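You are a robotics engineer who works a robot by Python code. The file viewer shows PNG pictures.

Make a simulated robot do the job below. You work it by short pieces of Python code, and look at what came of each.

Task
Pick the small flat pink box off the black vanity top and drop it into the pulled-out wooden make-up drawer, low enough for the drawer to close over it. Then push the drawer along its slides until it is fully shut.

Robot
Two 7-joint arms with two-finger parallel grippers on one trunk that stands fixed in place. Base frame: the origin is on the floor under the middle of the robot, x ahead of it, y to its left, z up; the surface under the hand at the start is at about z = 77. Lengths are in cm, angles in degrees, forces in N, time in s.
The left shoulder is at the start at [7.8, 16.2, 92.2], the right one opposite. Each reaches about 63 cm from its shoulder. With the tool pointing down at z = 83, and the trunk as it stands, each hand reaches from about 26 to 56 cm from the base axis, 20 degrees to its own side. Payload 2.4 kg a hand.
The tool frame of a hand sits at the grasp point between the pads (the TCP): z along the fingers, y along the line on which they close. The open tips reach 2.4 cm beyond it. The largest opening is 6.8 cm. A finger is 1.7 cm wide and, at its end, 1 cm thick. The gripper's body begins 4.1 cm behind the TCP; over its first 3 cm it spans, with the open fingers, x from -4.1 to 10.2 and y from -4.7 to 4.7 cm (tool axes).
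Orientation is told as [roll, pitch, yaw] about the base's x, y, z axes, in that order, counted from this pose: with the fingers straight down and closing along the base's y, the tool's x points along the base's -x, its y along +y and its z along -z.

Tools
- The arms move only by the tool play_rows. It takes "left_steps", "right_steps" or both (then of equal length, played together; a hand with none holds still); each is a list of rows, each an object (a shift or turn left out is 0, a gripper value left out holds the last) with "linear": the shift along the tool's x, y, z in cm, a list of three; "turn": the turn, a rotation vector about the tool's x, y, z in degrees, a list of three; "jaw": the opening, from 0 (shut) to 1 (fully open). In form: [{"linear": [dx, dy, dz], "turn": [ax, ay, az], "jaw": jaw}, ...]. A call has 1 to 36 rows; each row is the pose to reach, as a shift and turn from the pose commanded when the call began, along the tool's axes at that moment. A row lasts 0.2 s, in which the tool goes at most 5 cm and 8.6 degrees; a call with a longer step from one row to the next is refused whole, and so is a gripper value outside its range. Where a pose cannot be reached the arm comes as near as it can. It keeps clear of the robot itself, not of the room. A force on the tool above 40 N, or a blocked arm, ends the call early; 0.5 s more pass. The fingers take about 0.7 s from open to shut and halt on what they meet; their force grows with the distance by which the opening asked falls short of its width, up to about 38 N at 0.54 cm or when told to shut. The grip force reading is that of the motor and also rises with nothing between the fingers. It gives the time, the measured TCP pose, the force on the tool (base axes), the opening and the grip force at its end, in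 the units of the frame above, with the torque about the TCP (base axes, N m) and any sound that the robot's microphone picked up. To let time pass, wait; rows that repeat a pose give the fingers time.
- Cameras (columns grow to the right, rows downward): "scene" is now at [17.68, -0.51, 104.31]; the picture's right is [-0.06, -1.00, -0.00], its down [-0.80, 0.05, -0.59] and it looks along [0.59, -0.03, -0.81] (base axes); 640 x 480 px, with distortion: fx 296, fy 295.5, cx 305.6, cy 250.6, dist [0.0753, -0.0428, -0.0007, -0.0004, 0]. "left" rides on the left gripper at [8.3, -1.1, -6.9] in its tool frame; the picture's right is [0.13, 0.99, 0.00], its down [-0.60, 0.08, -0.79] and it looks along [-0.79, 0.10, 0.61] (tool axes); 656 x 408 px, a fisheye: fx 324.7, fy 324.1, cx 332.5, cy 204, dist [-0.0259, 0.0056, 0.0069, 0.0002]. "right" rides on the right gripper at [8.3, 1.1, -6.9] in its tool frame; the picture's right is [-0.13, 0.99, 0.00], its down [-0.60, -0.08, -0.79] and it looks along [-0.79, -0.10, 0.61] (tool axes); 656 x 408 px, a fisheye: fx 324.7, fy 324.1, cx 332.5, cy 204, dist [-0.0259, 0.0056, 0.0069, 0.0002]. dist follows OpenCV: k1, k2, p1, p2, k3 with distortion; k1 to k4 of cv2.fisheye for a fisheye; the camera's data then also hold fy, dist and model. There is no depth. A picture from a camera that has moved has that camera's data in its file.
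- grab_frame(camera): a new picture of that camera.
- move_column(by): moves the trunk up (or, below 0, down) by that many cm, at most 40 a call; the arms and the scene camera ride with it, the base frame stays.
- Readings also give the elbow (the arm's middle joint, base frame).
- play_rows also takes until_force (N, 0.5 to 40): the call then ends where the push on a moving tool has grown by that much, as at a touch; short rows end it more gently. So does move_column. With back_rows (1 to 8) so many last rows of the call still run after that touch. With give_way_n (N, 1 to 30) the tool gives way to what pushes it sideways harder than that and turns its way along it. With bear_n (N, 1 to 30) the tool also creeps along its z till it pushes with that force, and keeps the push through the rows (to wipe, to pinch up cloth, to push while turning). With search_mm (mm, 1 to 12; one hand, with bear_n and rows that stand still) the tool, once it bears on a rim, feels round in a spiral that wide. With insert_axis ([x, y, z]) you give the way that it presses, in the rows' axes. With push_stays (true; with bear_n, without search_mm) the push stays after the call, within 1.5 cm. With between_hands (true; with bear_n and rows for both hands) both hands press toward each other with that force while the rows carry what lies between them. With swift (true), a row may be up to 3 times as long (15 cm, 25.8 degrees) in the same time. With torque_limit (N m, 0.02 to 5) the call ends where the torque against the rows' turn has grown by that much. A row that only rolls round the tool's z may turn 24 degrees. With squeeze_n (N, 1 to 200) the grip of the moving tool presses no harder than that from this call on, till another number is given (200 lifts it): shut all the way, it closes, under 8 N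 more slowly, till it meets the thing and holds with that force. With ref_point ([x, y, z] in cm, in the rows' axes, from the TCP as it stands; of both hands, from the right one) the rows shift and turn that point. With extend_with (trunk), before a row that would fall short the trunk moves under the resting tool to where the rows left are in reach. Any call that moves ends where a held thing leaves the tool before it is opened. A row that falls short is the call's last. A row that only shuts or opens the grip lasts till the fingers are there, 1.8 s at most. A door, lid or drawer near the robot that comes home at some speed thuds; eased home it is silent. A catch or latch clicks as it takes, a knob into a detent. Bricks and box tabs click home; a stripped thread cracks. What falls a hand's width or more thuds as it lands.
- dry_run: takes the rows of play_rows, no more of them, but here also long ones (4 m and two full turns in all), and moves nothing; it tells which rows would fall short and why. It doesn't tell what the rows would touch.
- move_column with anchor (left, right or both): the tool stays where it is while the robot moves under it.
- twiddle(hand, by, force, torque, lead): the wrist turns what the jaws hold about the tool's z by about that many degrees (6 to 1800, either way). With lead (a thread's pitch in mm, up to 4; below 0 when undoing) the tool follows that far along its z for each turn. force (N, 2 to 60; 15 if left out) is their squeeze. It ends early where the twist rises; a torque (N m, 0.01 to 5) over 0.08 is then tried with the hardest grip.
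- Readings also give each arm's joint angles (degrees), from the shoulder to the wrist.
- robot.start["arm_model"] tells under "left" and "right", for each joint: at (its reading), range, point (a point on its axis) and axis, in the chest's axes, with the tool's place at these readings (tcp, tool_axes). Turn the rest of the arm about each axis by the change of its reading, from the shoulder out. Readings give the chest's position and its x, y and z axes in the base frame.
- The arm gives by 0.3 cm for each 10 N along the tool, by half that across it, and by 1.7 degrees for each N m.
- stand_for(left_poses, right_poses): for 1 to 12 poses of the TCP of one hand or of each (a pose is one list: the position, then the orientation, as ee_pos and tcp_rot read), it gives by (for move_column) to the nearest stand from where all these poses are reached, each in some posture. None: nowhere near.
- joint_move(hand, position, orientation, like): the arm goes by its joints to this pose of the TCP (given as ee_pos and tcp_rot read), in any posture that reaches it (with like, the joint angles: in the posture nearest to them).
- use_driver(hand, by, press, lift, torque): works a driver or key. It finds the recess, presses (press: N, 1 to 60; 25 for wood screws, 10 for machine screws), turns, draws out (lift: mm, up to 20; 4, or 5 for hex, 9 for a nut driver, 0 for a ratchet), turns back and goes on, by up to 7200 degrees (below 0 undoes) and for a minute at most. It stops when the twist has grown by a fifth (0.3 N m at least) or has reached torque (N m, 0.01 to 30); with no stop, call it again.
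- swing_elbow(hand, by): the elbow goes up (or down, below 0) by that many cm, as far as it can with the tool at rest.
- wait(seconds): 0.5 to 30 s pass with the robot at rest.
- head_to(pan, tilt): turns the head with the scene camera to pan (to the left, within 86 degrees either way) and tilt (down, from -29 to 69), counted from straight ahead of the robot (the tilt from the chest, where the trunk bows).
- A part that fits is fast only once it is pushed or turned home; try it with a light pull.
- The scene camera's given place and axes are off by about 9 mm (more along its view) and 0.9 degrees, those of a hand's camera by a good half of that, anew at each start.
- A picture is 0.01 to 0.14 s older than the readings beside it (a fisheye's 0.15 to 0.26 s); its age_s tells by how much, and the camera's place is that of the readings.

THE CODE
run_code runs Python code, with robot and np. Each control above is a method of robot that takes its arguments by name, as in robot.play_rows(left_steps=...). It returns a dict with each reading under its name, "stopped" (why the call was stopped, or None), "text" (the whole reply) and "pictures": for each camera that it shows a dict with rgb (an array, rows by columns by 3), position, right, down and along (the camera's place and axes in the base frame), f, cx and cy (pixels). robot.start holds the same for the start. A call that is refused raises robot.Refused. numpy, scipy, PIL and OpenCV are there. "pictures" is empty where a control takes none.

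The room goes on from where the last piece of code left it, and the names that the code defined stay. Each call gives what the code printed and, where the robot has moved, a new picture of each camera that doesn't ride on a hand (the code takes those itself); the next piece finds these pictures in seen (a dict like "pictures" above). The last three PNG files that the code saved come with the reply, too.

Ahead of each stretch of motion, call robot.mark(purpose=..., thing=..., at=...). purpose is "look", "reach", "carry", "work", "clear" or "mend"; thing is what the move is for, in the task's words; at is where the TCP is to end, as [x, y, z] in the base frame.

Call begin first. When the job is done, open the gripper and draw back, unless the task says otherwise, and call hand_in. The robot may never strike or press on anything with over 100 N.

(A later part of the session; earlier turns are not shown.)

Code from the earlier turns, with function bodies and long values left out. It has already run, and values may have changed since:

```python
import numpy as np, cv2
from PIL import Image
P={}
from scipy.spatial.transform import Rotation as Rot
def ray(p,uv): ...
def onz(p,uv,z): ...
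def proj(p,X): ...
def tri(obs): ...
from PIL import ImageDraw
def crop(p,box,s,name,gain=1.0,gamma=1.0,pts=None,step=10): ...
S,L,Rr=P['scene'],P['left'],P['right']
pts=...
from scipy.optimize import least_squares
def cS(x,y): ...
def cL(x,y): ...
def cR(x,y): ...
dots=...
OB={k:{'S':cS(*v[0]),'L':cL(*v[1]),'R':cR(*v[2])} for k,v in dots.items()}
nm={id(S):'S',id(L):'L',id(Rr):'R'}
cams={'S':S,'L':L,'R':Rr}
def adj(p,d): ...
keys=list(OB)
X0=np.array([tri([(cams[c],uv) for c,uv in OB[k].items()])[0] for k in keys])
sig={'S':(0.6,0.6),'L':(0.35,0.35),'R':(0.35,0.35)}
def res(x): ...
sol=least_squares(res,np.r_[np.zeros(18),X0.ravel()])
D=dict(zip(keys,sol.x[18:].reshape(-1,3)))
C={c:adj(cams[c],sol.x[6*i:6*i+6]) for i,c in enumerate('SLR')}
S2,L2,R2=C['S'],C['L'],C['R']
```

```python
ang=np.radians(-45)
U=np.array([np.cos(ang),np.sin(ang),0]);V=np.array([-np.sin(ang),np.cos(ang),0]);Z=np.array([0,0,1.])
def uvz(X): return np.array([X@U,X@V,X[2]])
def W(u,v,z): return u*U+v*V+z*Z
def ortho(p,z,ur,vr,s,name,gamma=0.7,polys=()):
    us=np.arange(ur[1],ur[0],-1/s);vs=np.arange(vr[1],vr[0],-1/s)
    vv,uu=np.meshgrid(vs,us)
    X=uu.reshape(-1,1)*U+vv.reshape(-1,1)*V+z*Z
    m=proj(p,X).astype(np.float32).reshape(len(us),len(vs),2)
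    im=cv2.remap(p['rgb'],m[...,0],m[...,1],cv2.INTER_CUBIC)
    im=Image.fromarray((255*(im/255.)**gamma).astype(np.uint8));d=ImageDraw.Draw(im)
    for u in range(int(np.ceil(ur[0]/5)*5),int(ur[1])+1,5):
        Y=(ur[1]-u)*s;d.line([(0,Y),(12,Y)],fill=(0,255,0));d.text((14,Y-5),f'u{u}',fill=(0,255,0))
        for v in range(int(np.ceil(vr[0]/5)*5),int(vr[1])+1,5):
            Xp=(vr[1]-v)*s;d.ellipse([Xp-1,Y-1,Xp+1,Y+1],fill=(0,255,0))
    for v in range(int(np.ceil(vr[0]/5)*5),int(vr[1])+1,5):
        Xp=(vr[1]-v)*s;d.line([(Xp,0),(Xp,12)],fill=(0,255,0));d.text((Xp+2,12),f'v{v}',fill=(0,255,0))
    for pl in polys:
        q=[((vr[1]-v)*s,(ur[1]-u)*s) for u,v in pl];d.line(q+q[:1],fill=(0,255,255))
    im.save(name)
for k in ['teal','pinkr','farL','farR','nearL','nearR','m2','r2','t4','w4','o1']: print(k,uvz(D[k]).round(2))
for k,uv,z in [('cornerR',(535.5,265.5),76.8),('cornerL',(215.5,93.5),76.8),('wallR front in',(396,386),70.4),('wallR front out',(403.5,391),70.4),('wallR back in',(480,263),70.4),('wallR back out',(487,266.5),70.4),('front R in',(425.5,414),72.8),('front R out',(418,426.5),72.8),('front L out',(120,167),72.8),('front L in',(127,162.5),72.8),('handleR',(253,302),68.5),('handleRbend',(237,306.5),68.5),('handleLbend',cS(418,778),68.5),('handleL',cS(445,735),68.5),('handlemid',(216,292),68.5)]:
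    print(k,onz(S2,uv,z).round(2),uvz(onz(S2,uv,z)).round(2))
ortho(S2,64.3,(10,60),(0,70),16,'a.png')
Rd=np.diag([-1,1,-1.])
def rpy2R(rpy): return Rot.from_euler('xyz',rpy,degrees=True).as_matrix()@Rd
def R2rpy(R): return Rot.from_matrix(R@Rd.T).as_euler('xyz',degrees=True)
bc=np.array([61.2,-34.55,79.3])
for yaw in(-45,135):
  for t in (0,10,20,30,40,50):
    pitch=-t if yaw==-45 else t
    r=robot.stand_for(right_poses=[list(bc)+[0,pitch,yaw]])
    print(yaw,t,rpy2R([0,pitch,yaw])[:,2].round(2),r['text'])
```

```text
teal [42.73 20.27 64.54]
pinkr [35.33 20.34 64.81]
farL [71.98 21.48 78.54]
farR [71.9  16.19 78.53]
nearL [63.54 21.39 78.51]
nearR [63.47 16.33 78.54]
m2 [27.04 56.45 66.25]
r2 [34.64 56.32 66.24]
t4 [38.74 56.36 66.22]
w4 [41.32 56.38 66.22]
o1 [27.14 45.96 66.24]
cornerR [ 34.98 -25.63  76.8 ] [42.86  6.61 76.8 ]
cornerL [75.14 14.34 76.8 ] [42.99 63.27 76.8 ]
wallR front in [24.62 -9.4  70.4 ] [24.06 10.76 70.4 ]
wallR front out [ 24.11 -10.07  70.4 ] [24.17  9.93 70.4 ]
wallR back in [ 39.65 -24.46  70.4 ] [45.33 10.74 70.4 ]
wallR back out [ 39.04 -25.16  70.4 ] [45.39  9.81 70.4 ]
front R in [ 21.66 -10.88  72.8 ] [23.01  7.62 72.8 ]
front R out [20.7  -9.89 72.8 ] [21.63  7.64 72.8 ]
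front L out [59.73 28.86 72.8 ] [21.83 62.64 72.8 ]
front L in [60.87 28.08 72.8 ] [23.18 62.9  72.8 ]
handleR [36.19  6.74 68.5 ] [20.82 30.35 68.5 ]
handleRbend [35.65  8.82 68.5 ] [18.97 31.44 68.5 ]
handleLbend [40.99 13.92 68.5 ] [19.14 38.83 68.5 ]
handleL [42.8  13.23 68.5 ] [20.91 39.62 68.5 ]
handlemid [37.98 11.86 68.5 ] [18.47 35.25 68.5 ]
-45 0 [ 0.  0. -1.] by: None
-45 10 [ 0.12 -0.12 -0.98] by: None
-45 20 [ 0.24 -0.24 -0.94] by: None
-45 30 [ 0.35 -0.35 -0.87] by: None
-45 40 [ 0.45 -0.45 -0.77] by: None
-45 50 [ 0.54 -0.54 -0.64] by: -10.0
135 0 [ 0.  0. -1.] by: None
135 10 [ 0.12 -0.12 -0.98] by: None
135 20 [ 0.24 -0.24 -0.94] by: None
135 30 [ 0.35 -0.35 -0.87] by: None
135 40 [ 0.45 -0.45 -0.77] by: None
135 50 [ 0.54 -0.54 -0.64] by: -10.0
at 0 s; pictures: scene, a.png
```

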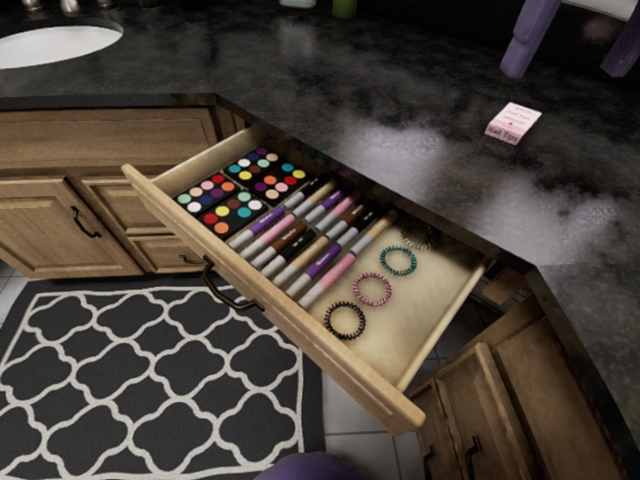

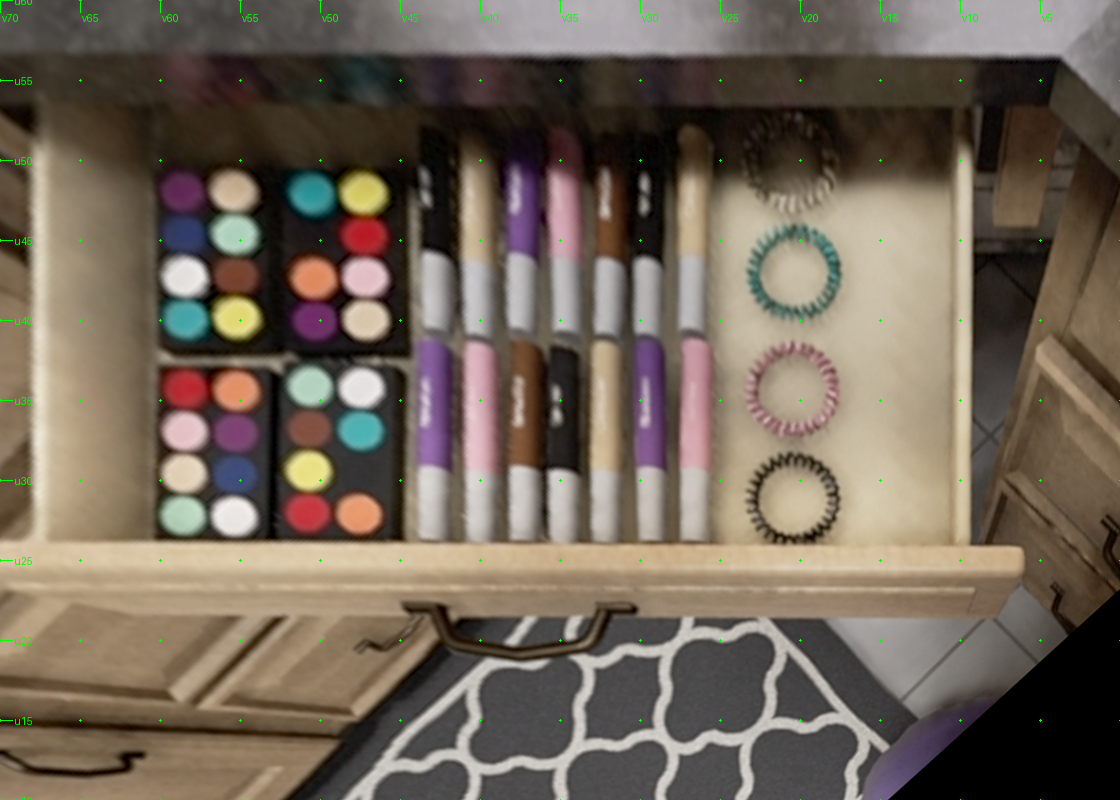

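```python
def Rtool(t,flip=False,yaw=-45):
    return rpy2R([0,t,yaw+180]) if flip else rpy2R([0,-t,yaw])
def pose(X,R): return [float(a) for a in X]+[float(a) for a in R2rpy(R)]
for flip in (False,True):
  for u in (62.5,63.5,64.5,65.5,66.5):
    out=[]
    for t in (20,25,30,35,40,45,50,55):
        z=76.8+0.3+2.4*np.cos(np.radians(t))+0.7*np.sin(np.radians(t))
        r=robot.stand_for(right_poses=[pose(W(u,18.85,z),Rtool(t,flip))])
        out.append((t,r['by']))
    print(flip,u,out)
st=robot.start
def rel(X0,R0,X,R,jaw=None):
    d={'linear':[float(a) for a in R0.T@(X-X0)],'turn':[float(a) for a in Rot.from_matrix(R0.T@R).as_rotvec(degrees=True)]}
    if jaw is not None: d['jaw']=float(jaw)
    return d
Xr=np.array(st['right_ee_pos']);RR=rpy2R(st['right_tcp_rot'])
for u,t in [(63,30),(63,35),(63,40),(64,40),(64,45)]:
    print(u,t,robot.dry_run(right_steps=[rel(Xr,RR,W(u-3,18.85,85),Rtool(t)),rel(Xr,RR,W(u,18.85,79.3),Rtool(t))])['text'])
```

```text
False 62.5 [(20, None), (25, None), (30, -10.0), (35, -10.0), (40, -10.0), (45, -10.0), (50, -10.0), (55, -10.0)]
False 63.5 [(20, None), (25, None), (30, None), (35, -10.0), (40, -10.0), (45, -10.0), (50, -10.0), (55, -10.0)]
False 64.5 [(20, None), (25, None), (30, None), (35, None), (40, -10.0), (45, -10.0), (50, -10.0), (55, -10.0)]
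False 65.5 [(20, None), (25, None), (30, None), (35, None), (40, None), (45, -10.0), (50, -10.0), (55, -10.0)]
False 66.5 [(20, None), (25, None), (30, None), (35, None), (40, None), (45, -10.0), (50, -10.0), (55, -10.0)]
True 62.5 [(20, None), (25, None), (30, -10.0), (35, -10.0), (40, -10.0), (45, -10.0), (50, -10.0), (55, -10.0)]
True 63.5 [(20, None), (25, None), (30, None), (35, -10.0), (40, -10.0), (45, -10.0), (50, -10.0), (55, -10.0)]
True 64.5 [(20, None), (25, None), (30, None), (35, None), (40, -10.0), (45, -10.0), (50, -10.0), (55, -10.0)]
True 65.5 [(20, None), (25, None), (30, None), (35, None), (40, None), (45, -10.0), (50, -10.0), (55, -10.0)]
True 66.5 [(20, None), (25, None), (30, None), (35, None), (40, None), (45, -10.0), (50, -10.0), (55, -10.0)]
63 30 every row is in reach
63 35 every row is in reach
63 40 every row is in reach
64 40 every row is in reach
64 45 every row is in reach
at 0 s; pictures: scene
```

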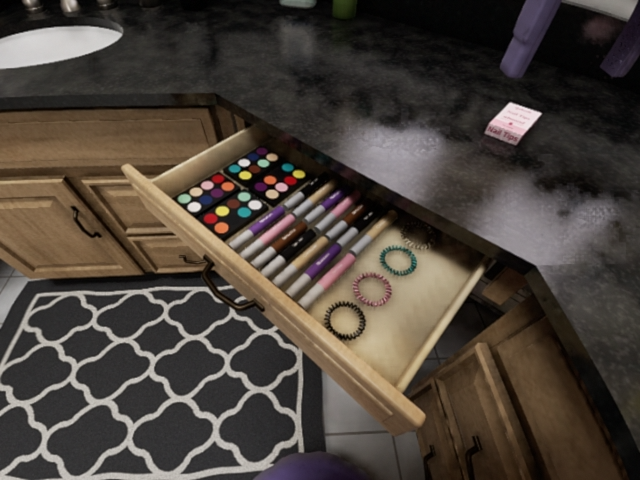

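```python
def zt(t): return 76.8+0.3+2.4*np.cos(np.radians(t))+0.7*np.sin(np.radians(t))
for t in (15,20,25,30,35,40,45):
  for u in (63,64,65,66,67,68):
    r=robot.dry_run(right_steps=[rel(Xr,RR,W(u-3,18.85,85),Rtool(t)),rel(Xr,RR,W(u,18.85,zt(t)),Rtool(t))])
    print(t,u,r['text'])
print(r.keys())
```

```text
15 63 right hand would fall short: row 2 (row 2: the arm is stretched; short by 6.3 cm and 0.0 degrees; no clear posture reaches the last pose from here; it does with the tool turned by [0.0, -29.0, 5.0] degrees about the base axes; with extend_with the robot looks for a place from which the rows are in reach)
15 64 right hand would fall short: row 1, 2 (row 1: the arm is stretched; short by 1.7 cm and 4.0 degrees; no clear posture reaches the last pose from here; it does with the tool turned by [0.0, -29.0, 5.0] degrees about the base axes; with extend_with the robot looks for a place from which the rows are in reach)
15 65 right hand would fall short: row 1, 2 (row 1: the arm is stretched; short by 3.3 cm and 7.0 degrees; no clear posture reaches the last pose from here; it does with the tool turned by [0.0, -29.0, 5.0] degrees about the base axes; with extend_with the robot looks for a place from which the rows are in reach)
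15 66 right hand would fall short: row 1, 2 (row 1: the arm is stretched; short by 4.8 cm and 9.0 degrees; no clear posture reaches the last pose from here; with extend_with the robot looks for a place from which the rows are in reach)
15 67 right hand would fall short: row 1, 2 (row 1: the arm is stretched; short by 6.2 cm and 12.0 degrees; no clear posture reaches the last pose from here; with extend_with the robot looks for a place from which the rows are in reach)
15 68 right hand would fall short: row 1, 2 (row 1: the arm is stretched; short by 7.5 cm and 14.0 degrees; no clear posture reaches the last pose from here; with extend_with the robot looks for a place from which the rows are in reach)
20 63 right hand would fall short: row 2 (row 2: the arm is stretched; short by 2.3 cm and 0.0 degrees; no clear posture reaches the last pose from here; it does with the tool turned by [-1.0, -29.0, 7.0] degrees about the base axes; with extend_with the robot looks for a place from which the rows are in reach)
20 64 right hand would fall short: row 2 (row 2: the arm is stretched; short by 5.1 cm and 0.0 degrees; no clear posture reaches the last pose from here; it does with the tool turned by [-1.0, -29.0, 7.0] degrees about the base axes; with extend_with the robot looks for a place from which the rows are in reach)
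20 65 right hand would fall short: row 1, 2 (row 1: the arm is stretched; short by 1.0 cm and 2.0 degrees; no clear posture reaches the last pose from here; it does with the tool turned by [-1.0, -29.0, 7.0] degrees about the base axes; with extend_with the robot looks for a place from which the rows are in reach)
20 66 right hand would fall short: row 1, 2 (row 1: the arm is stretched; short by 2.6 cm and 5.0 degrees; no clear posture reaches the last pose from here; it does with the tool turned by [-1.0, -29.0, 7.0] degrees about the base axes; with extend_with the robot looks for a place from which the rows are in reach)
20 67 right hand would fall short: row 1, 2 (row 1: the arm is stretched; short by 4.0 cm and 8.0 degrees; no clear posture reaches the last pose from here; with extend_with the robot looks for a place from which the rows are in reach)
20 68 right hand would fall short: row 1, 2 (row 1: the arm is stretched; short by 5.5 cm and 10.0 degrees; no clear posture reaches the last pose from here; with extend_with the robot looks for a place from which the rows are in reach)
25 63 every row is in reach
25 64 right hand would fall short: row 2 (row 2: the arm is stretched; short by 1.1 cm and 0.0 degrees; the last pose is in reach with the trunk moved by -5.0 cm; with extend_with the robot looks for a place from which the rows are in reach)
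25 65 right hand would fall short: row 2 (row 2: the arm is stretched; short by 3.9 cm and 0.0 degrees; no clear posture reaches the last pose from here; it does with the tool turned by [-1.0, -29.0, 9.0] degrees about the base axes; with extend_with the robot looks for a place from which the rows are in reach)
25 66 right hand would fall short: row 2 (row 2: the arm is stretched; short by 6.3 cm and 0.0 degrees; no clear posture reaches the last pose from here; it does with the tool turned by [-1.0, -29.0, 9.0] degrees about the base axes; with extend_with the robot looks for a place from which the rows are in reach)
25 67 right hand would fall short: row 1, 2 (row 1: the arm is stretched; short by 1.9 cm and 4.0 degrees; no clear posture reaches the last pose from here; it does with the tool turned by [-1.0, -29.0, 9.0] degrees about the base axes; with extend_with the robot looks for a place from which the rows are in reach)
25 68 right hand would fall short: row 1, 2 (row 1: the arm is stretched; short by 3.3 cm and 6.0 degrees; no clear posture reaches the last pose from here; with extend_with the robot looks for a place from which the rows are in reach)
30 63 every row is in reach
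30 64 every row is in reach
30 65 right hand would fall short: row 2 (row 2: the arm is stretched; short by 0.7 cm and 0.0 degrees; the last pose is in reach with the trunk moved by -5.0 cm; with extend_with the robot looks for a place from which the rows are in reach)
30 66 right hand would fall short: row 2 (row 2: the arm is stretched; short by 3.0 cm and 0.0 degrees; no clear posture reaches the last pose from here; it does with the tool turned by [-2.0, -28.0, 11.0] degrees about the base axes; with extend_with the robot looks for a place from which the rows are in reach)
30 67 right hand would fall short: row 2 (row 2: the arm is stretched; short by 5.8 cm and 0.0 degrees; no clear posture reaches the last pose from here; it does with the tool turned by [-2.0, -28.0, 11.0] degrees about the base axes; with extend_with the robot looks for a place from which the rows are in reach)
30 68 right hand would fall short: row 1, 2 (row 1: the arm is stretched; short by 1.3 cm and 3.0 degrees; no clear posture reaches the last pose from here; it does with the tool turned by [-2.0, -28.0, 11.0] degrees about the base axes; with extend_with the robot looks for a place from which the rows are in reach)
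35 63 every row is in reach
35 64 every row is in reach
35 65 every row is in reach
35 66 every row is in reach
35 67 right hand would fall short: row 2 (row 2: the arm is stretched; short by 2.1 cm and 0.0 degrees; the last pose is in reach with the trunk moved by -10.0 cm; with extend_with the robot looks for a place from which the rows are in reach)
35 68 right hand would fall short: row 2 (row 2: the arm is stretched; short by 5.0 cm and 0.0 degrees; no clear posture reaches the last pose from here; it does with the tool turned by [-3.0, -27.0, 12.0] degrees about the base axes; with extend_with the robot looks for a place from which the rows are in reach)
40 63 every row is in reach
40 64 every row is in reach
40 65 every row is in reach
40 66 every row is in reach
40 67 every row is in reach
40 68 right hand would fall short: row 2 (row 2: the arm is stretched; short by 2.0 cm and 0.0 degrees; the last pose is in reach with the trunk moved by -5.0 cm; with extend_with the robot looks for a place from which the rows are in reach)
45 63 every row is in reach
45 64 every row is in reach
45 65 every row is in reach
45 66 every row is in reach
45 67 every row is in reach
45 68 every row is in reach
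dict_keys(['stopped', 'text', 'every row is in reach', 'pictures'])
at 0 s; pictures: scene
```

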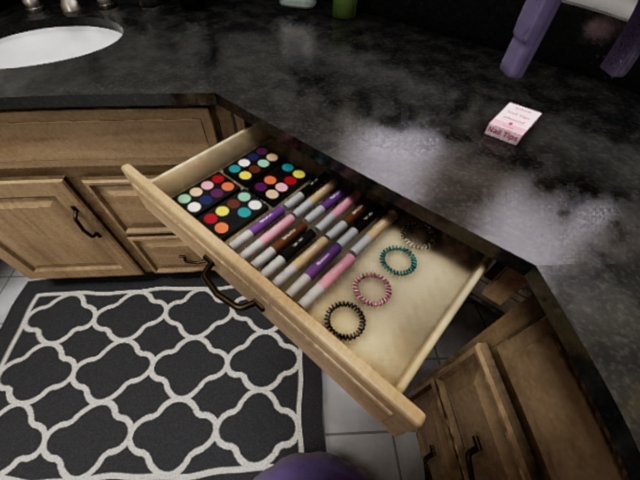

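```python
from scipy.spatial.transform import Slerp
from scipy.interpolate import CubicSpline, PchipInterpolator
print('bottle',onz(R2,(55,125),76.8).round(1),'grey',onz(R2,(30,115),76.8).round(1))
def ease(n):
    s=np.arange(1,n+1)/n
    return 0.5-0.5*np.cos(np.pi*s)
def bez(ctrl,s):
    c=[np.array(a,float) for a in ctrl]
    while len(c)>1: c=[(1-s)*a+s*b for a,b in zip(c,c[1:])]
    return c[0]
def path(ctrl,R0,R1,n,rot=(0,1)):
    ss=np.linspace(0,1,400);pp=np.array([bez(ctrl,s) for s in ss])
    ln=np.r_[0,np.cumsum(np.linalg.norm(np.diff(pp,axis=0),axis=1))];ln/=ln[-1]
    sl=Slerp([0,1],Rot.from_matrix([R0,R1]));out=[]
    for e in ease(n):
        X=bez(ctrl,np.interp(e,ln,ss));k=np.clip((e-rot[0])/(rot[1]-rot[0]),0,1)
        out.append((X,sl(k).as_matrix()))
    return out
def rows(X0,R0,ps,jaws=None):
    a=[(X0,R0)]+ps
    dl=max(np.linalg.norm(q[0]-p[0]) for p,q in zip(a,a[1:]));dr=max(np.degrees(Rot.from_matrix(p[1].T@q[1]).magnitude()) for p,q in zip(a,a[1:]))
    print('max step',round(dl,2),round(dr,2),'rows',len(ps))
    return [rel(X0,R0,X,R,None if jaws is None else jaws[i]) for i,(X,R) in enumerate(ps)]
T=32;Rg=Rtool(T);Xg=W(64.6,18.85,zt(T));Xpre=Xg-4.5*Rg[:,2]
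print(uvz(Xr),uvz(Xg),uvz(Xpre))
plan=[(Xpre,Rg),(Xg,Rg),(W(58,18.5,85),Rg),(W(34,15.3,85),Rtool(15)),(W(34,15.3,76),Rtool(15)),(W(38,15.3,69.5),Rtool(15)),(W(36,15.3,88),Rtool(15))]
print(robot.dry_run(right_steps=[rel(Xr,RR,*p) for p in plan])['text'])
Xl=np.array(st['left_ee_pos']);RL=rpy2R(st['left_tcp_rot'])
for v in (25.5,35.2,44):
  for t0,t1,yw in [(40,60,-45),(50,50,-45),(55,55,-45),(60,60,-45),(60,60,-30)]:
    plan=[(W(14,v,70),Rtool(t0,yaw=yw)),(W(44,v,70),Rtool(t1,yaw=yw))]
    print(v,t0,t1,yw,robot.dry_run(left_steps=[rel(Xl,RL,*p) for p in plan])['text'])
```

```text
bottle [ 45.7 -57.3  76.8] grey [ 42.6 -60.9  76.8]
[42.77288919 15.16744046 97.        ] [64.6        18.85       79.50625892] [62.21536331 18.85       83.32247535]
every row is in reach
25.5 40 60 -45 left hand would fall short: row 1, 2 (row 1: joint 4 at its end (1 is at the shoulder); short by 16.8 cm and 28.0 degrees; another posture of the arm reaches the last pose; with extend_with the robot looks for a place from which the rows are in reach)
25.5 50 50 -45 left hand would fall short: row 1, 2 (row 1: joint 4 at its end (1 is at the shoulder); short by 18.2 cm and 34.0 degrees; another posture of the arm reaches the last pose; with extend_with the robot looks for a place from which the rows are in reach)
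25.5 55 55 -45 left hand would fall short: row 1, 2 (row 1: joint 4 at its end (1 is at the shoulder); short by 18.9 cm and 37.0 degrees; another posture of the arm reaches the last pose; with extend_with the robot looks for a place from which the rows are in reach)
25.5 60 60 -45 left hand would fall short: row 1, 2 (row 1: joint 4 at its end (1 is at the shoulder); short by 19.6 cm and 41.0 degrees; another posture of the arm reaches the last pose; with extend_with the robot looks for a place from which the rows are in reach)
25.5 60 60 -30 left hand would fall short: row 1, 2 (row 1: joint 4 at its end (1 is at the shoulder); short by 19.7 cm and 36.0 degrees; another posture of the arm reaches the last pose; with extend_with the robot looks for a place from which the rows are in reach)
35.2 40 60 -45 every row is in reach
35.2 50 50 -45 left hand would fall short: row 1 (row 1: joint 4 at its end (1 is at the shoulder); short by 13.5 cm and 25.0 degrees; another posture of the arm reaches the last pose; with extend_with the robot looks for a place from which the rows are in reach)
35.2 55 55 -45 left hand would fall short: row 1, 2 (row 1: joint 4 at its end (1 is at the shoulder); short by 15.0 cm and 29.0 degrees; another posture of the arm reaches the last pose; with extend_with the robot looks for a place from which the rows are in reach)
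35.2 60 60 -45 left hand would fall short: row 1, 2 (row 1: joint 4 at its end (1 is at the shoulder); short by 16.2 cm and 34.0 degrees; another posture of the arm reaches the last pose; with extend_with the robot looks for a place from which the rows are in reach)
35.2 60 60 -30 left hand would fall short: row 1, 2 (row 1: joint 4 at its end (1 is at the shoulder); short by 17.4 cm and 32.0 degrees; another posture of the arm reaches the last pose; with extend_with the robot looks for a place from which the rows are in reach)
44 40 60 -45 left hand would fall short: row 2 (row 2: the arm is stretched; short by 0.3 cm and 0.0 degrees; the last pose is in reach with the trunk moved by -10.0 cm; with extend_with the robot looks for a place from which the rows are in reach)
44 50 50 -45 left hand would fall short: row 2 (row 2: the arm is stretched; short by 1.2 cm and 0.0 degrees; the last pose is in reach with the trunk moved by -5.0 cm; with extend_with the robot looks for a place from which the rows are in reach)
44 55 55 -45 left hand would fall short: row 2 (row 2: the arm is stretched; short by 0.8 cm and 0.0 degrees; the last pose is in reach with the trunk moved by -10.0 cm; with extend_with the robot looks for a place from which the rows are in reach)
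44 60 60 -45 left hand would fall short: row 2 (row 2: the arm is stretched; short by 0.4 cm and 0.0 degrees; the last pose is in reach with the trunk moved by -10.0 cm; with extend_with the robot looks for a place from which the rows are in reach)
44 60 60 -30 every row is in reach
at 0 s; pictures: scene
```

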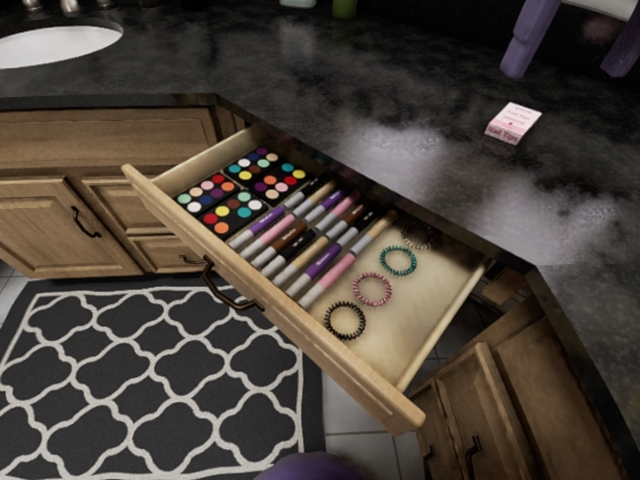

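```python
ps=path([Xr,Xpre-7*Rg[:,2],Xpre],RR,Rg,12,rot=(0,1))
rw=rows(Xr,RR,ps)
dr=robot.dry_run(right_steps=rw);print(dr['text'])
assert 'every row' in dr['text']
robot.mark(purpose='reach',thing='small flat pink box',at=[float(a) for a in Xg])
r=robot.play_rows(right_steps=rw);print(r['text'])
cmdR=(Xpre,Rg)
print(uvz(np.array(r['right_ee_pos'])))
H1=robot.grab_frame(camera='right')['pictures']['right'];rd1=r
S1=robot.grab_frame(camera='scene')['pictures']['scene']
crop(H1,(0,0,656,408),2,'a.png',gamma=0.7,step=50)
```

```text
max step 3.15 7.08 rows 12
every row is in reach
time_s: 3.4
left_ee_pos: [30.84, 10.84, 105.42]
left_tcp_rot: [0.1, 0.1, 0.1]
left_wrist_force: [-0.3, 0.3, -0.1]
left_ft_torque: [0.02, -0.06, -0.03]
left_opening: 6.79
left_gripper_force: 0.1
left_joint angles: [164.6, 31.4, -101.5, 83.6, 140.8, -115.3, 58.9]
left_elbow: [18.85, 26.52, 110.85]
right_ee_pos: [57.08, -30.66, 83.17]
right_tcp_rot: [0.0, -31.9, -45.0]
right_wrist_force: [-0.9, -0.3, -0.2]
right_ft_torque: [-0.01, 0.02, -0.01]
right_opening: 6.81
right_gripper_force: 0.1
right_joint angles: [121.4, 34.2, -114.2, 52.5, -98.5, 72.6, -115.2]
right_elbow: [28.45, -27.43, 97.8]
right joints allow a turn about the tool's z of: [290.0, -50.0]
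trunk travel left (down, up): [-13.9, 71.0]
chest position: [6.49, 0.01, 92.64]
chest axes: [[0.97, 0.0002, -0.2433], [0.0, 1.0, 0.0007], [0.2433, -0.0006, 0.97]]
head pan, tilt: [-3.2, 53.4]
[62.04154898 18.68176116 83.17      ]
at 3 s; pictures: scene, a.png
```

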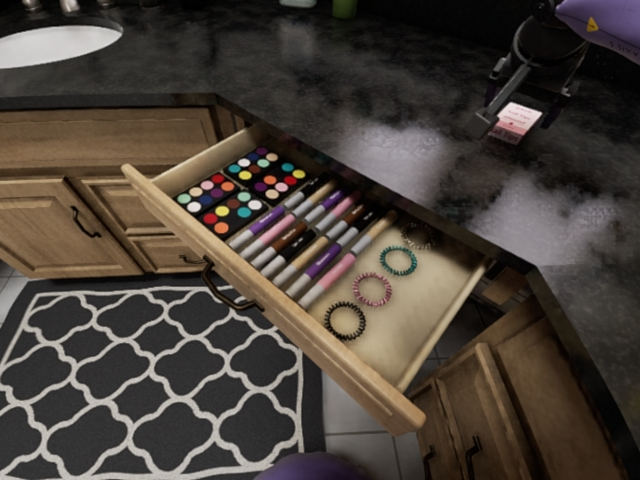

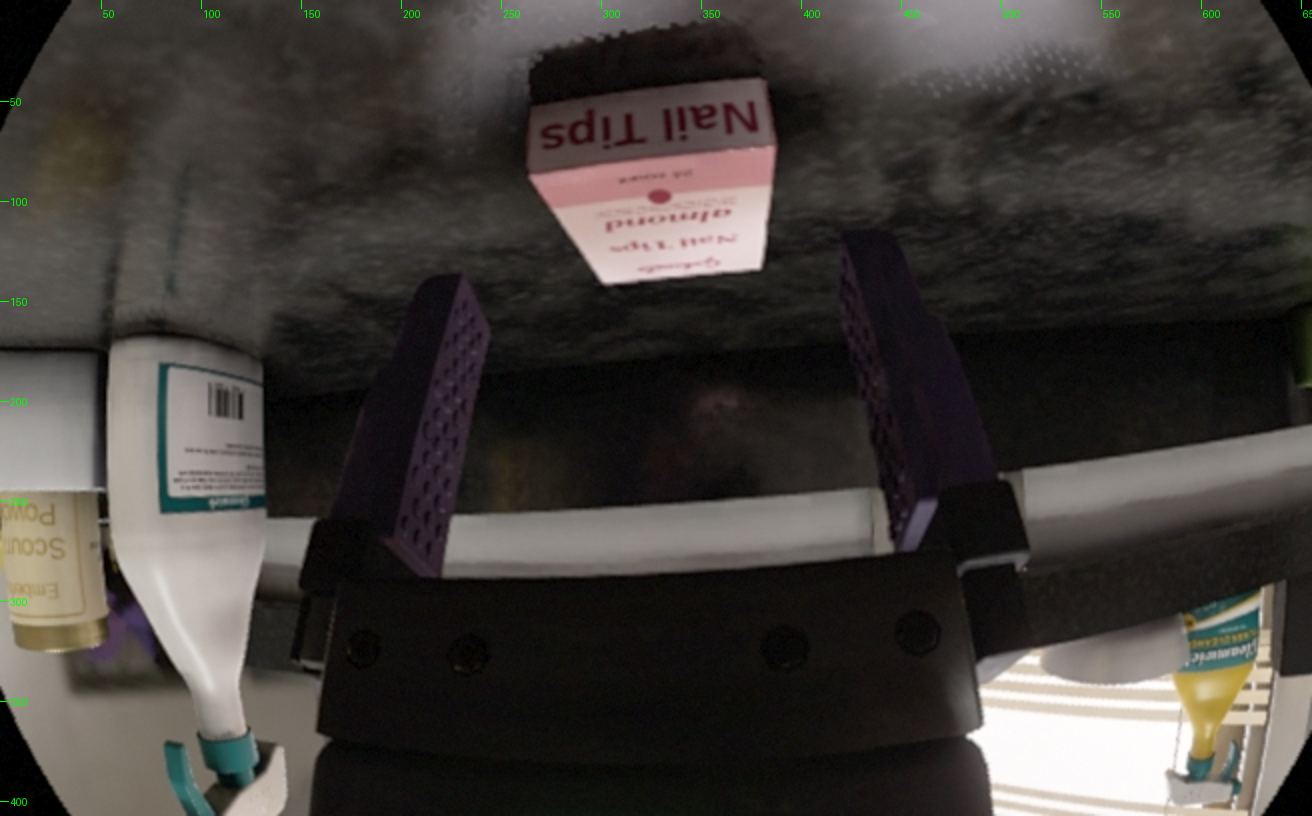

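```python
print({k:v for k,v in H1.items() if k!='rgb'})
Xm=np.array(rd1['right_ee_pos']);Rm=rpy2R(rd1['right_tcp_rot'])
tips=[Xm+Rm@np.array([x,y,2.4]) for x in(-.85,.85) for y in(-4.4,-3.4,3.4,4.4)]
pp=np.vstack([proj(H1,tips),proj(H1,[D[k] for k in pts])])
print(pp.round(1))
crop(H1,(190,20,470,190),5,'a.png',gamma=0.55,step=10,pts=pp)
crop(S1,(450,0,640,160),6,'b.png',gamma=0.55,step=10)
```

```text
{'position': array([ 50.15, -22.4 ,  84.79]), 'right': array([0.7777, 0.6249, 0.0681]), 'down': array([ 0.0138, -0.1252,  0.9921]), 'along': array([ 0.6285, -0.7706, -0.106 ]), 'f': 324.7, 'cx': 332.5, 'cy': 204.0, 'fy': 324.1, 'dist': array([-0.0259,  0.0056,  0.0069,  0.0002]), 'model': 'fisheye', 'age_s': 0.171}
[[236.3 169. ]
 [257.9 166.4]
 [421.2 151.7]
 [444.6 150.3]
 [222.5 139.9]
 [245.5 136.3]
 [423.9 118.7]
 [449.4 117.6]
 [387.6 138.8]
 [308.5 145.5]
 [396.2  80.1]
 [276.4  92.2]
 [390.   47.3]
 [276.   58.9]
 [339.5 103.5]]
at 3 s; pictures: a.png, b.png
```

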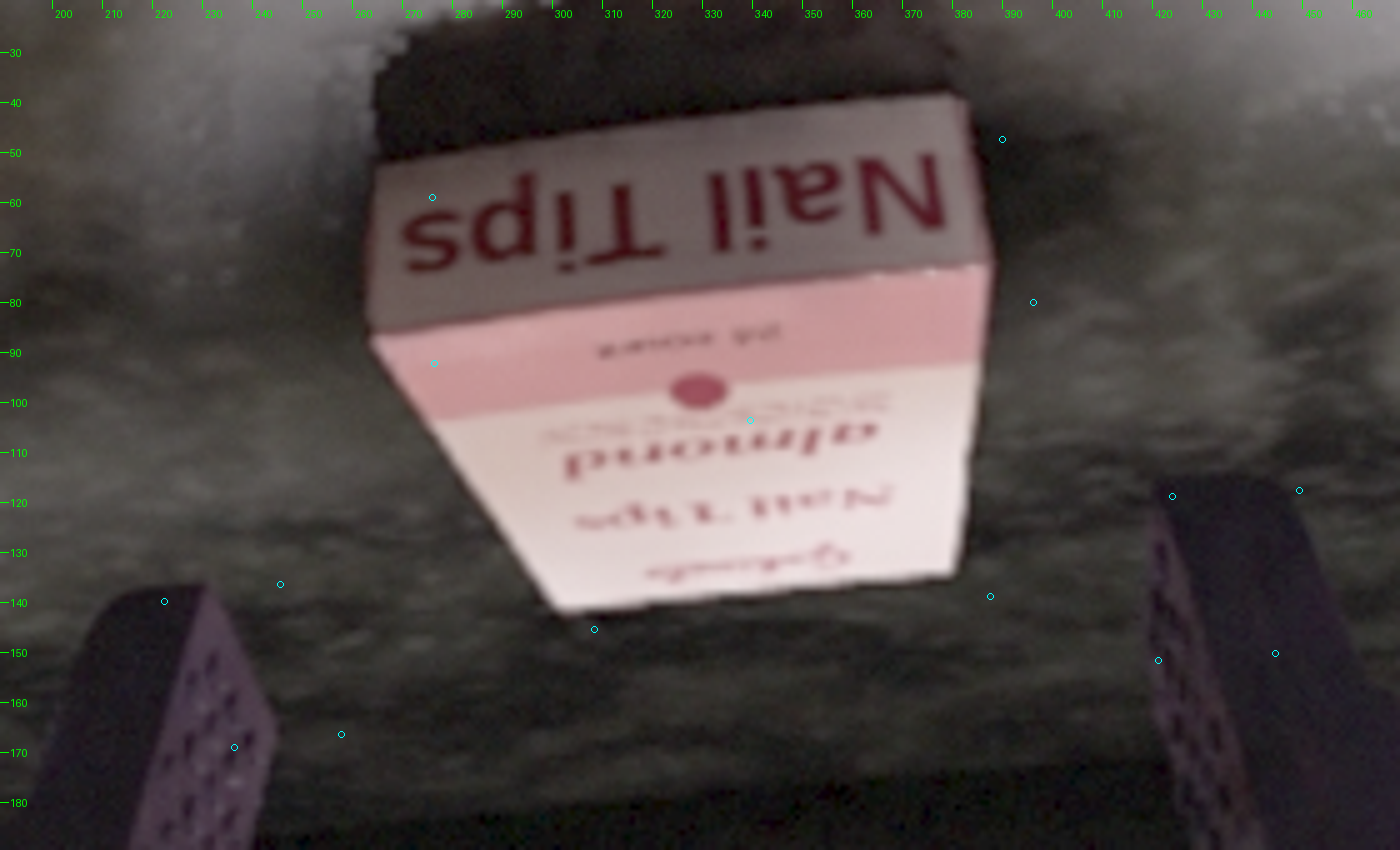

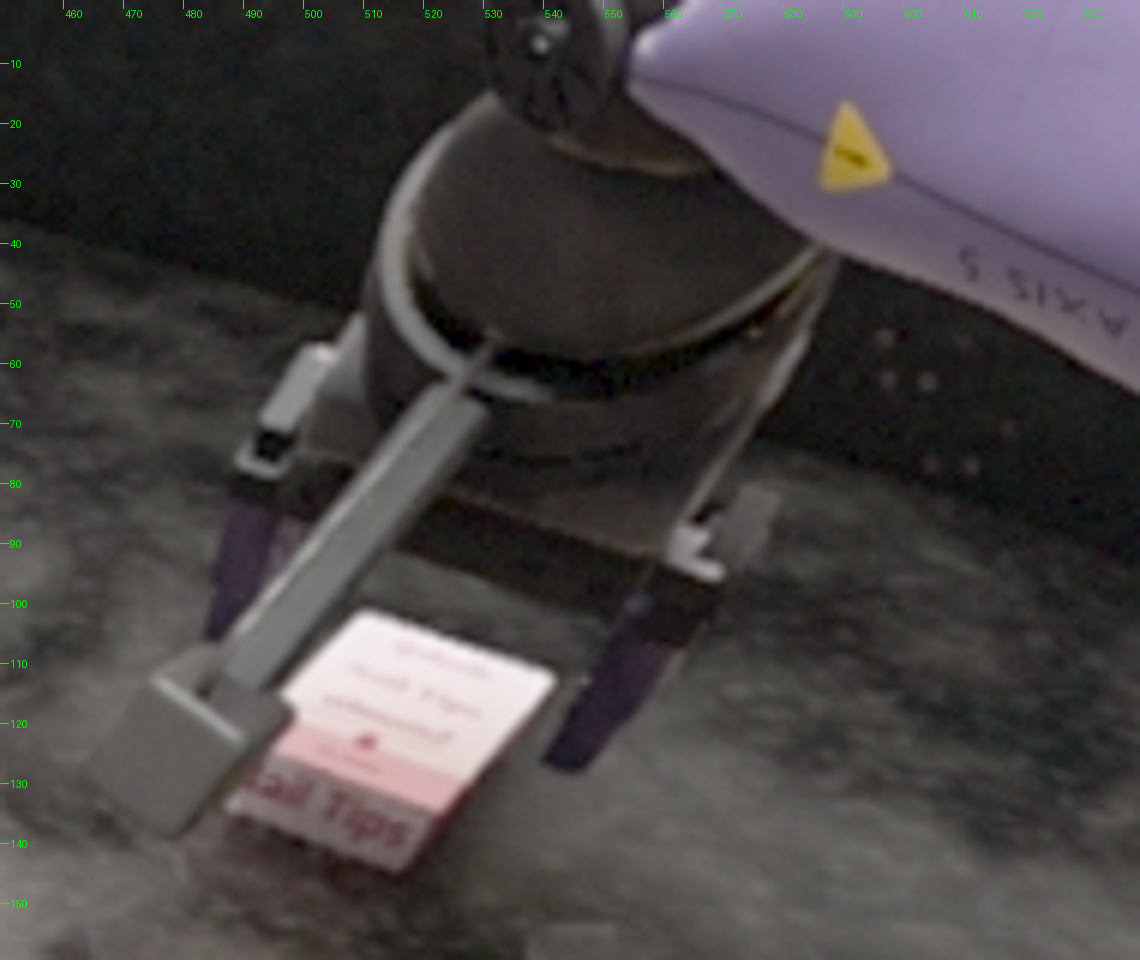

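```python
for k,uv in {'farL':(380.8,134.3),'farR':(301,142),'nearL':(388,72),'nearR':(263,87),'botL':(382,37.8),'botR':(264.5,52.5),'dot':(329.2,97.7)}.items(): OB[k]['H']=uv
def adjh(p,R,d): return adj(p,np.r_[R@d[:3],R@d[3:]])
def mk(x): return {'S':adj(S,x[:6]),'L':adjh(L,RL,x[6:12]),'R':adjh(Rr,RR,x[12:18]),'H':adjh(H1,Rm,x[12:18])}
def res2(x):
    C=mk(x);g,wx=x[18:20]
    X=x[20:].reshape(-1,3);r=[]
    D=dict(zip(keys,X))
    for k in keys:
        for c,uv in OB[k].items():
            w=2.0 if k.startswith('tip') else (1.0 if c=='H' else 0.5)
            r+=list((proj(C[c],D[k])[0]-uv)/w)
    for i,c in enumerate('SLR'):
        r+=list(x[6*i:6*i+3]/sig[c][0])+list(x[6*i+3:6*i+6]/sig[c][1])
    for (a,b),uv in {(1,-1):(230.5,136.3),(-1,-1):(245,164),(1,1):(420.5,115),(-1,1):(418,147)}.items():
        r+=list((proj(C['H'],Xm+Rm@np.array([a*wx,b*g,2.4]))[0]-uv)/1.5)
    r+=[(g-3.4)/0.15,(wx-0.8)/0.1]
    r+=list((D['tipL']-[40.97,-19.52+3.9,94.6])/0.2)+list((D['tipR']-[40.97,-19.52-3.9,94.6])/0.2)
    zs=np.array([D[k][2] for k in dots]); r+=list((zs-zs.mean())/0.1)
    zs=np.array([D[k][2] for k in ['farL','farR','nearL','nearR','dot']]); r+=list((zs-zs.mean())/0.05)
    r+=[(D['botL'][2]-D['botR'][2])/0.05,(D['botL'][2]-77)/0.7]
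    r+=list((D['botL']-D['nearL'])[:2]/0.05)+list((D['botR']-D['nearR'])[:2]/0.05)
    return np.array(r)
sol2=least_squares(res2,np.r_[np.zeros(18),3.4,.8,sol.x[18:]])
print(sol2.cost,len(sol2.fun));print(sol2.x[:18].reshape(3,6).round(2),sol2.x[18:20])
D2=dict(zip(keys,sol2.x[20:].reshape(-1,3)))
for k in keys[17:]: print(k,uvz(D2[k]).round(2))
```

```text
18.122777838909116 242
[[ 0.2   1.07  0.53  0.07  0.31  0.32]
 [ 0.03 -0.5  -0.38  0.45 -0.   -0.12]
 [-0.3   0.3   0.27 -0.2  -0.5   0.13]] [3.52290332 0.79505118]
w4 [41.21 56.27 66.19]
m4 [43.75 53.27 66.19]
teal [42.57 20.21 64.58]
pinkr [35.21 20.28 64.85]
farL [71.61 21.38 78.56]
farR [71.59 16.16 78.55]
nearL [63.26 21.33 78.53]
nearR [63.24 16.29 78.55]
botL [63.27 21.31 76.82]
botR [63.24 16.29 76.82]
dot [65.22 18.77 78.55]
tipL [39.96 17.86 94.45]
tipR [45.48 12.29 94.48]
at 3 s; pictures: none, as the robot has not moved
```

```python
Xg=W(64.8,18.95,79.75)
ps=path([Xpre,Xg],Rg,Rg,6)
rw=rows(*cmdR,ps)
dr=robot.dry_run(right_steps=rw);print(dr['text']);assert 'every row' in dr['text']
robot.mark(purpose='reach',thing='small flat pink box',at=[float(a) for a in Xg])
r=robot.play_rows(right_steps=rw,until_force=6)
def show(r,h='right'): print('t',r['time_s'],'stopped',r['stopped'],'uvz',uvz(np.array(r[h+'_ee_pos'])).round(2),r[h+'_tcp_rot'],'F',r[h+'_wrist_force'],'open',r[h+'_opening'],r[h+'_gripper_force'],r[h+'_joint angles'])
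show(r);cmdR=(Xg,Rg)
if r['stopped'] is None:
    r=robot.play_rows(right_steps=[{'jaw':0}],squeeze_n=12);print(r['text'])
H2=robot.grab_frame(camera='right')['pictures']['right'];rd2=r
crop(H2,(0,0,656,408),2,'a.png',gamma=0.7,step=50)
```

```text
max step 1.1 0.0 rows 6
every row is in reach
t 6.3 stopped None uvz [64.6  18.89 79.86] [0.2, -31.7, -44.9] F [0.1, 1.0, 0.1] open 6.81 0.0 [112.5, 27.5, -112.4, 33.5, -96.0, 66.3, -125.1]
time_s: 8.1
left_ee_pos: [30.87, 10.85, 105.42]
left_tcp_rot: [0.1, 0.1, 0.1]
left_wrist_force: [0.5, -0.1, 0.3]
left_mean force: [0.05, -0.06, 0.17]
left_ft_torque: [0.03, -0.02, -0.03]
left_opening: 6.79
left_gripper_force: 0.1
left_joint angles: [164.6, 31.4, -101.5, 83.6, 140.8, -115.3, 58.9]
left_elbow: [18.64, 26.7, 110.93]
right_ee_pos: [59.01, -32.33, 79.85]
right_tcp_rot: [0.0, -32.0, -45.0]
right_wrist_force: [0.5, 0.1, 0.7]
right_mean force: [0.08, 0.1, 0.17]
right_ft_torque: [-0.02, -0.01, -0.03]
right_opening: 4.93
right_gripper_force: 10.0
right_joint angles: [112.8, 28.0, -112.6, 34.6, -96.5, 66.2, -124.2]
right_elbow: [30.05, -25.0, 94.88]
right joints allow a turn about the tool's z of: [300.0, -40.0]
trunk travel left (down, up): [-13.9, 71.0]
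chest position: [6.46, 0.04, 92.6]
chest axes: [[0.9699, 0.0001, -0.2435], [0.0, 1.0, 0.0006], [0.2435, -0.0006, 0.9699]]
head pan, tilt: [-3.2, 53.4]
at 8 s; pictures: scene, a.png
```

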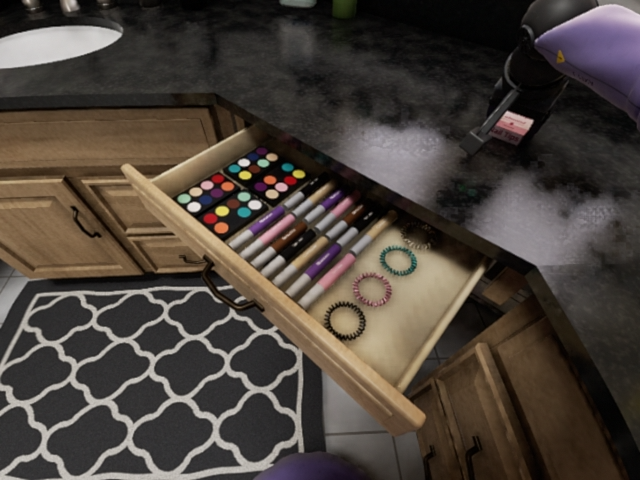

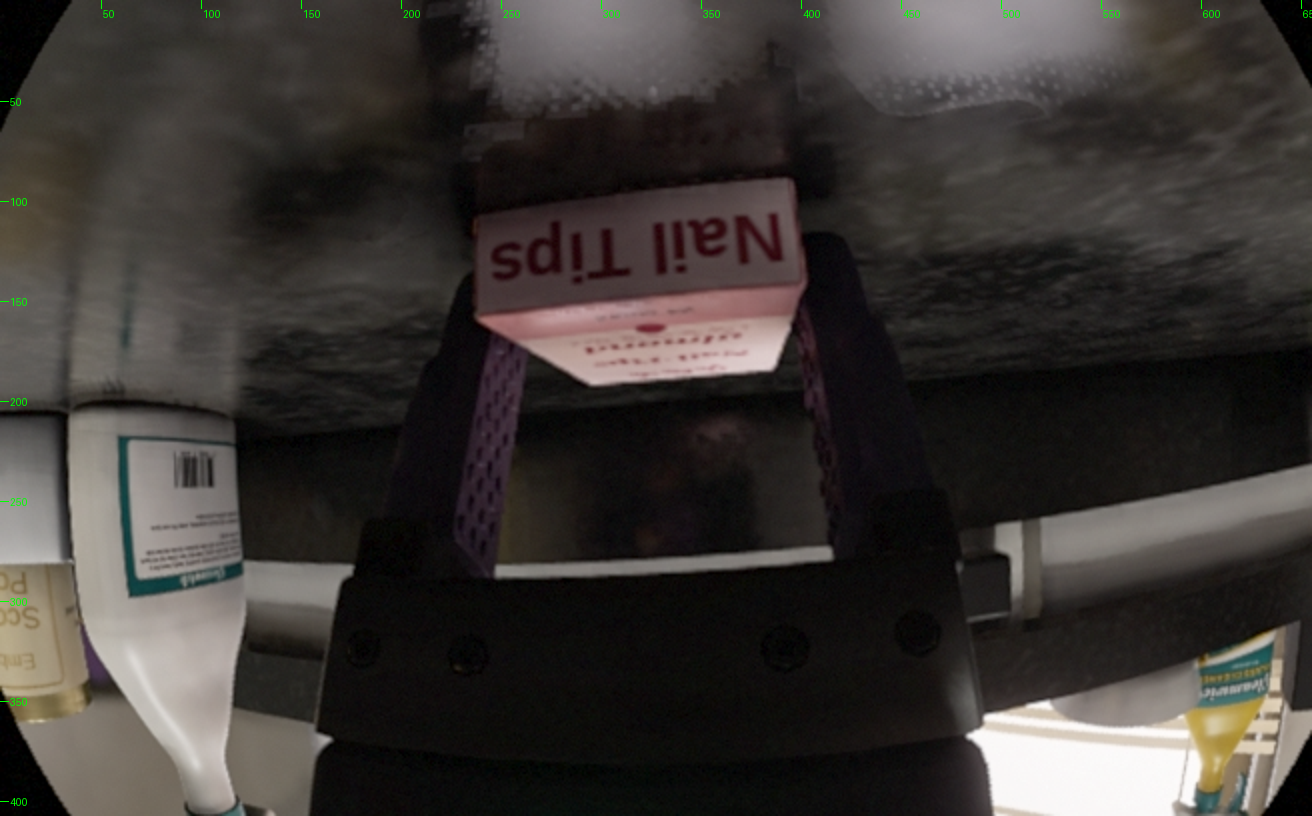

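```python
Xm2=np.array(rd2['right_ee_pos']);Rm2=rpy2R(rd2['right_tcp_rot'])
boxT=np.array([Rm2.T@(W(u,v,z)-Xm2) for u in(63.25,71.6) for v in(18.87-2.53,18.87+2.53) for z in(76.82,78.55)])
Rp=Rot.from_rotvec(-U*np.radians(4)).as_matrix()@Rtool(15)
print('tool z uvz',uvz(Rp[:,2]).round(3))
Xh=W(34.5,15.6,80)
ps=path([Xg,Xg-12*Rg[:,2],W(34.5,15.6,93),Xh],Rg,Rp,16,rot=(0.2,0.95))
for X,R in ps:
    b=np.array([uvz(X+R@c) for c in boxT]);print(uvz(X).round(1),'box u',b[:,0].min().round(1),b[:,0].max().round(1),'zmin',b[:,2].min().round(1))
rw=rows(*cmdR,ps)
dr=robot.dry_run(right_steps=rw);print(dr['text']);assert 'every row' in dr['text']
robot.mark(purpose='carry',thing='small flat pink box',at=[float(a) for a in W(35.5,15.2,69.8)])
r=robot.play_rows(right_steps=rw);show(r);cmdR=(Xh,Rp);print(r['text'])
H3=robot.grab_frame(camera='right')['pictures']['right'];rd3=r
S3=robot.grab_frame(camera='scene')['pictures']['scene']
L3=robot.grab_frame(camera='left')['pictures']['left']
crop(H3,(0,0,656,408),2,'a.png',gamma=0.6,step=50)
crop(S3,(300,120,580,450),3,'b.png',gamma=0.6,step=20)
crop(L3,(20,0,300,160),4,'c.png',gamma=0.6,step=20)
```

```text
tool z uvz [ 0.259 -0.067 -0.964]
[64.6 18.9 80.1] box u 63.3 71.6 zmin 77.0
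[64.  18.9 80.9] box u 62.6 71.0 zmin 77.9
[62.8 18.9 82.2] box u 61.4 69.8 zmin 79.2
[61.  18.8 83.7] box u 59.7 68.0 zmin 80.7
[58.6 18.5 85.3] box u 57.2 65.6 zmin 82.2
[55.6 18.2 86.7] box u 54.2 62.6 zmin 83.3
[52.3 17.9 87.8] box u 50.7 59.1 zmin 84.1
[48.6 17.4 88.4] box u 47.0 55.5 zmin 84.5
[45.  17.  88.6] box u 43.2 51.7 zmin 84.4
[41.5 16.5 88.1] box u 39.6 48.1 zmin 83.7
[38.5 16.1 86.9] box u 36.5 45.0 zmin 82.3
[36.3 15.8 85.1] box u 34.2 42.7 zmin 80.3
[35.1 15.7 83.1] box u 32.9 41.4 zmin 78.1
[34.6 15.6 81.4] box u 32.4 40.9 zmin 76.3
[34.5 15.6 80.4] box u 32.3 40.8 zmin 75.3
[34.5 15.6 80. ] box u 32.3 40.8 zmin 74.9
max step 3.7 2.27 rows 16
every row is in reach
t 12.5 stopped None uvz [34.29 15.54 79.95] [-4.3, -15.1, -44.0] F [1.0, -0.2, 0.1] open 4.87 10.5 [131.7, 41.0, -111.2, 125.2, -84.5, 88.5, -55.6]
time_s: 12.5
left_ee_pos: [30.86, 10.87, 105.39]
left_tcp_rot: [0.1, 0.1, 0.1]
left_wrist_force: [-0.9, 0.6, 0.0]
left_ft_torque: [0.0, -0.02, 0.01]
left_opening: 6.79
left_gripper_force: 0.0
left_joint angles: [164.4, 31.3, -101.6, 83.6, 140.7, -115.2, 58.8]
left_elbow: [18.94, 26.5, 111.19]
right_ee_pos: [35.23, -13.26, 79.95]
right_tcp_rot: [-4.3, -15.1, -44.0]
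right_wrist_force: [1.0, -0.2, 0.1]
right_ft_torque: [-0.01, -0.01, 0.04]
right_opening: 4.87
right_gripper_force: 10.5
right_joint angles: [131.7, 41.0, -111.2, 125.2, -84.5, 88.5, -55.6]
right_elbow: [25.68, -29.98, 100.71]
right joints allow a turn about the tool's z of: [230.0, -110.0]
trunk travel left (down, up): [-13.9, 71.0]
chest position: [6.38, 0.03, 92.63]
chest axes: [[0.9702, 0.0, -0.2424], [0.0, 1.0, 0.0002], [0.2424, -0.0002, 0.9702]]
head pan, tilt: [-3.2, 53.4]
at 12 s; pictures: scene, a.png, b.png, c.png
```

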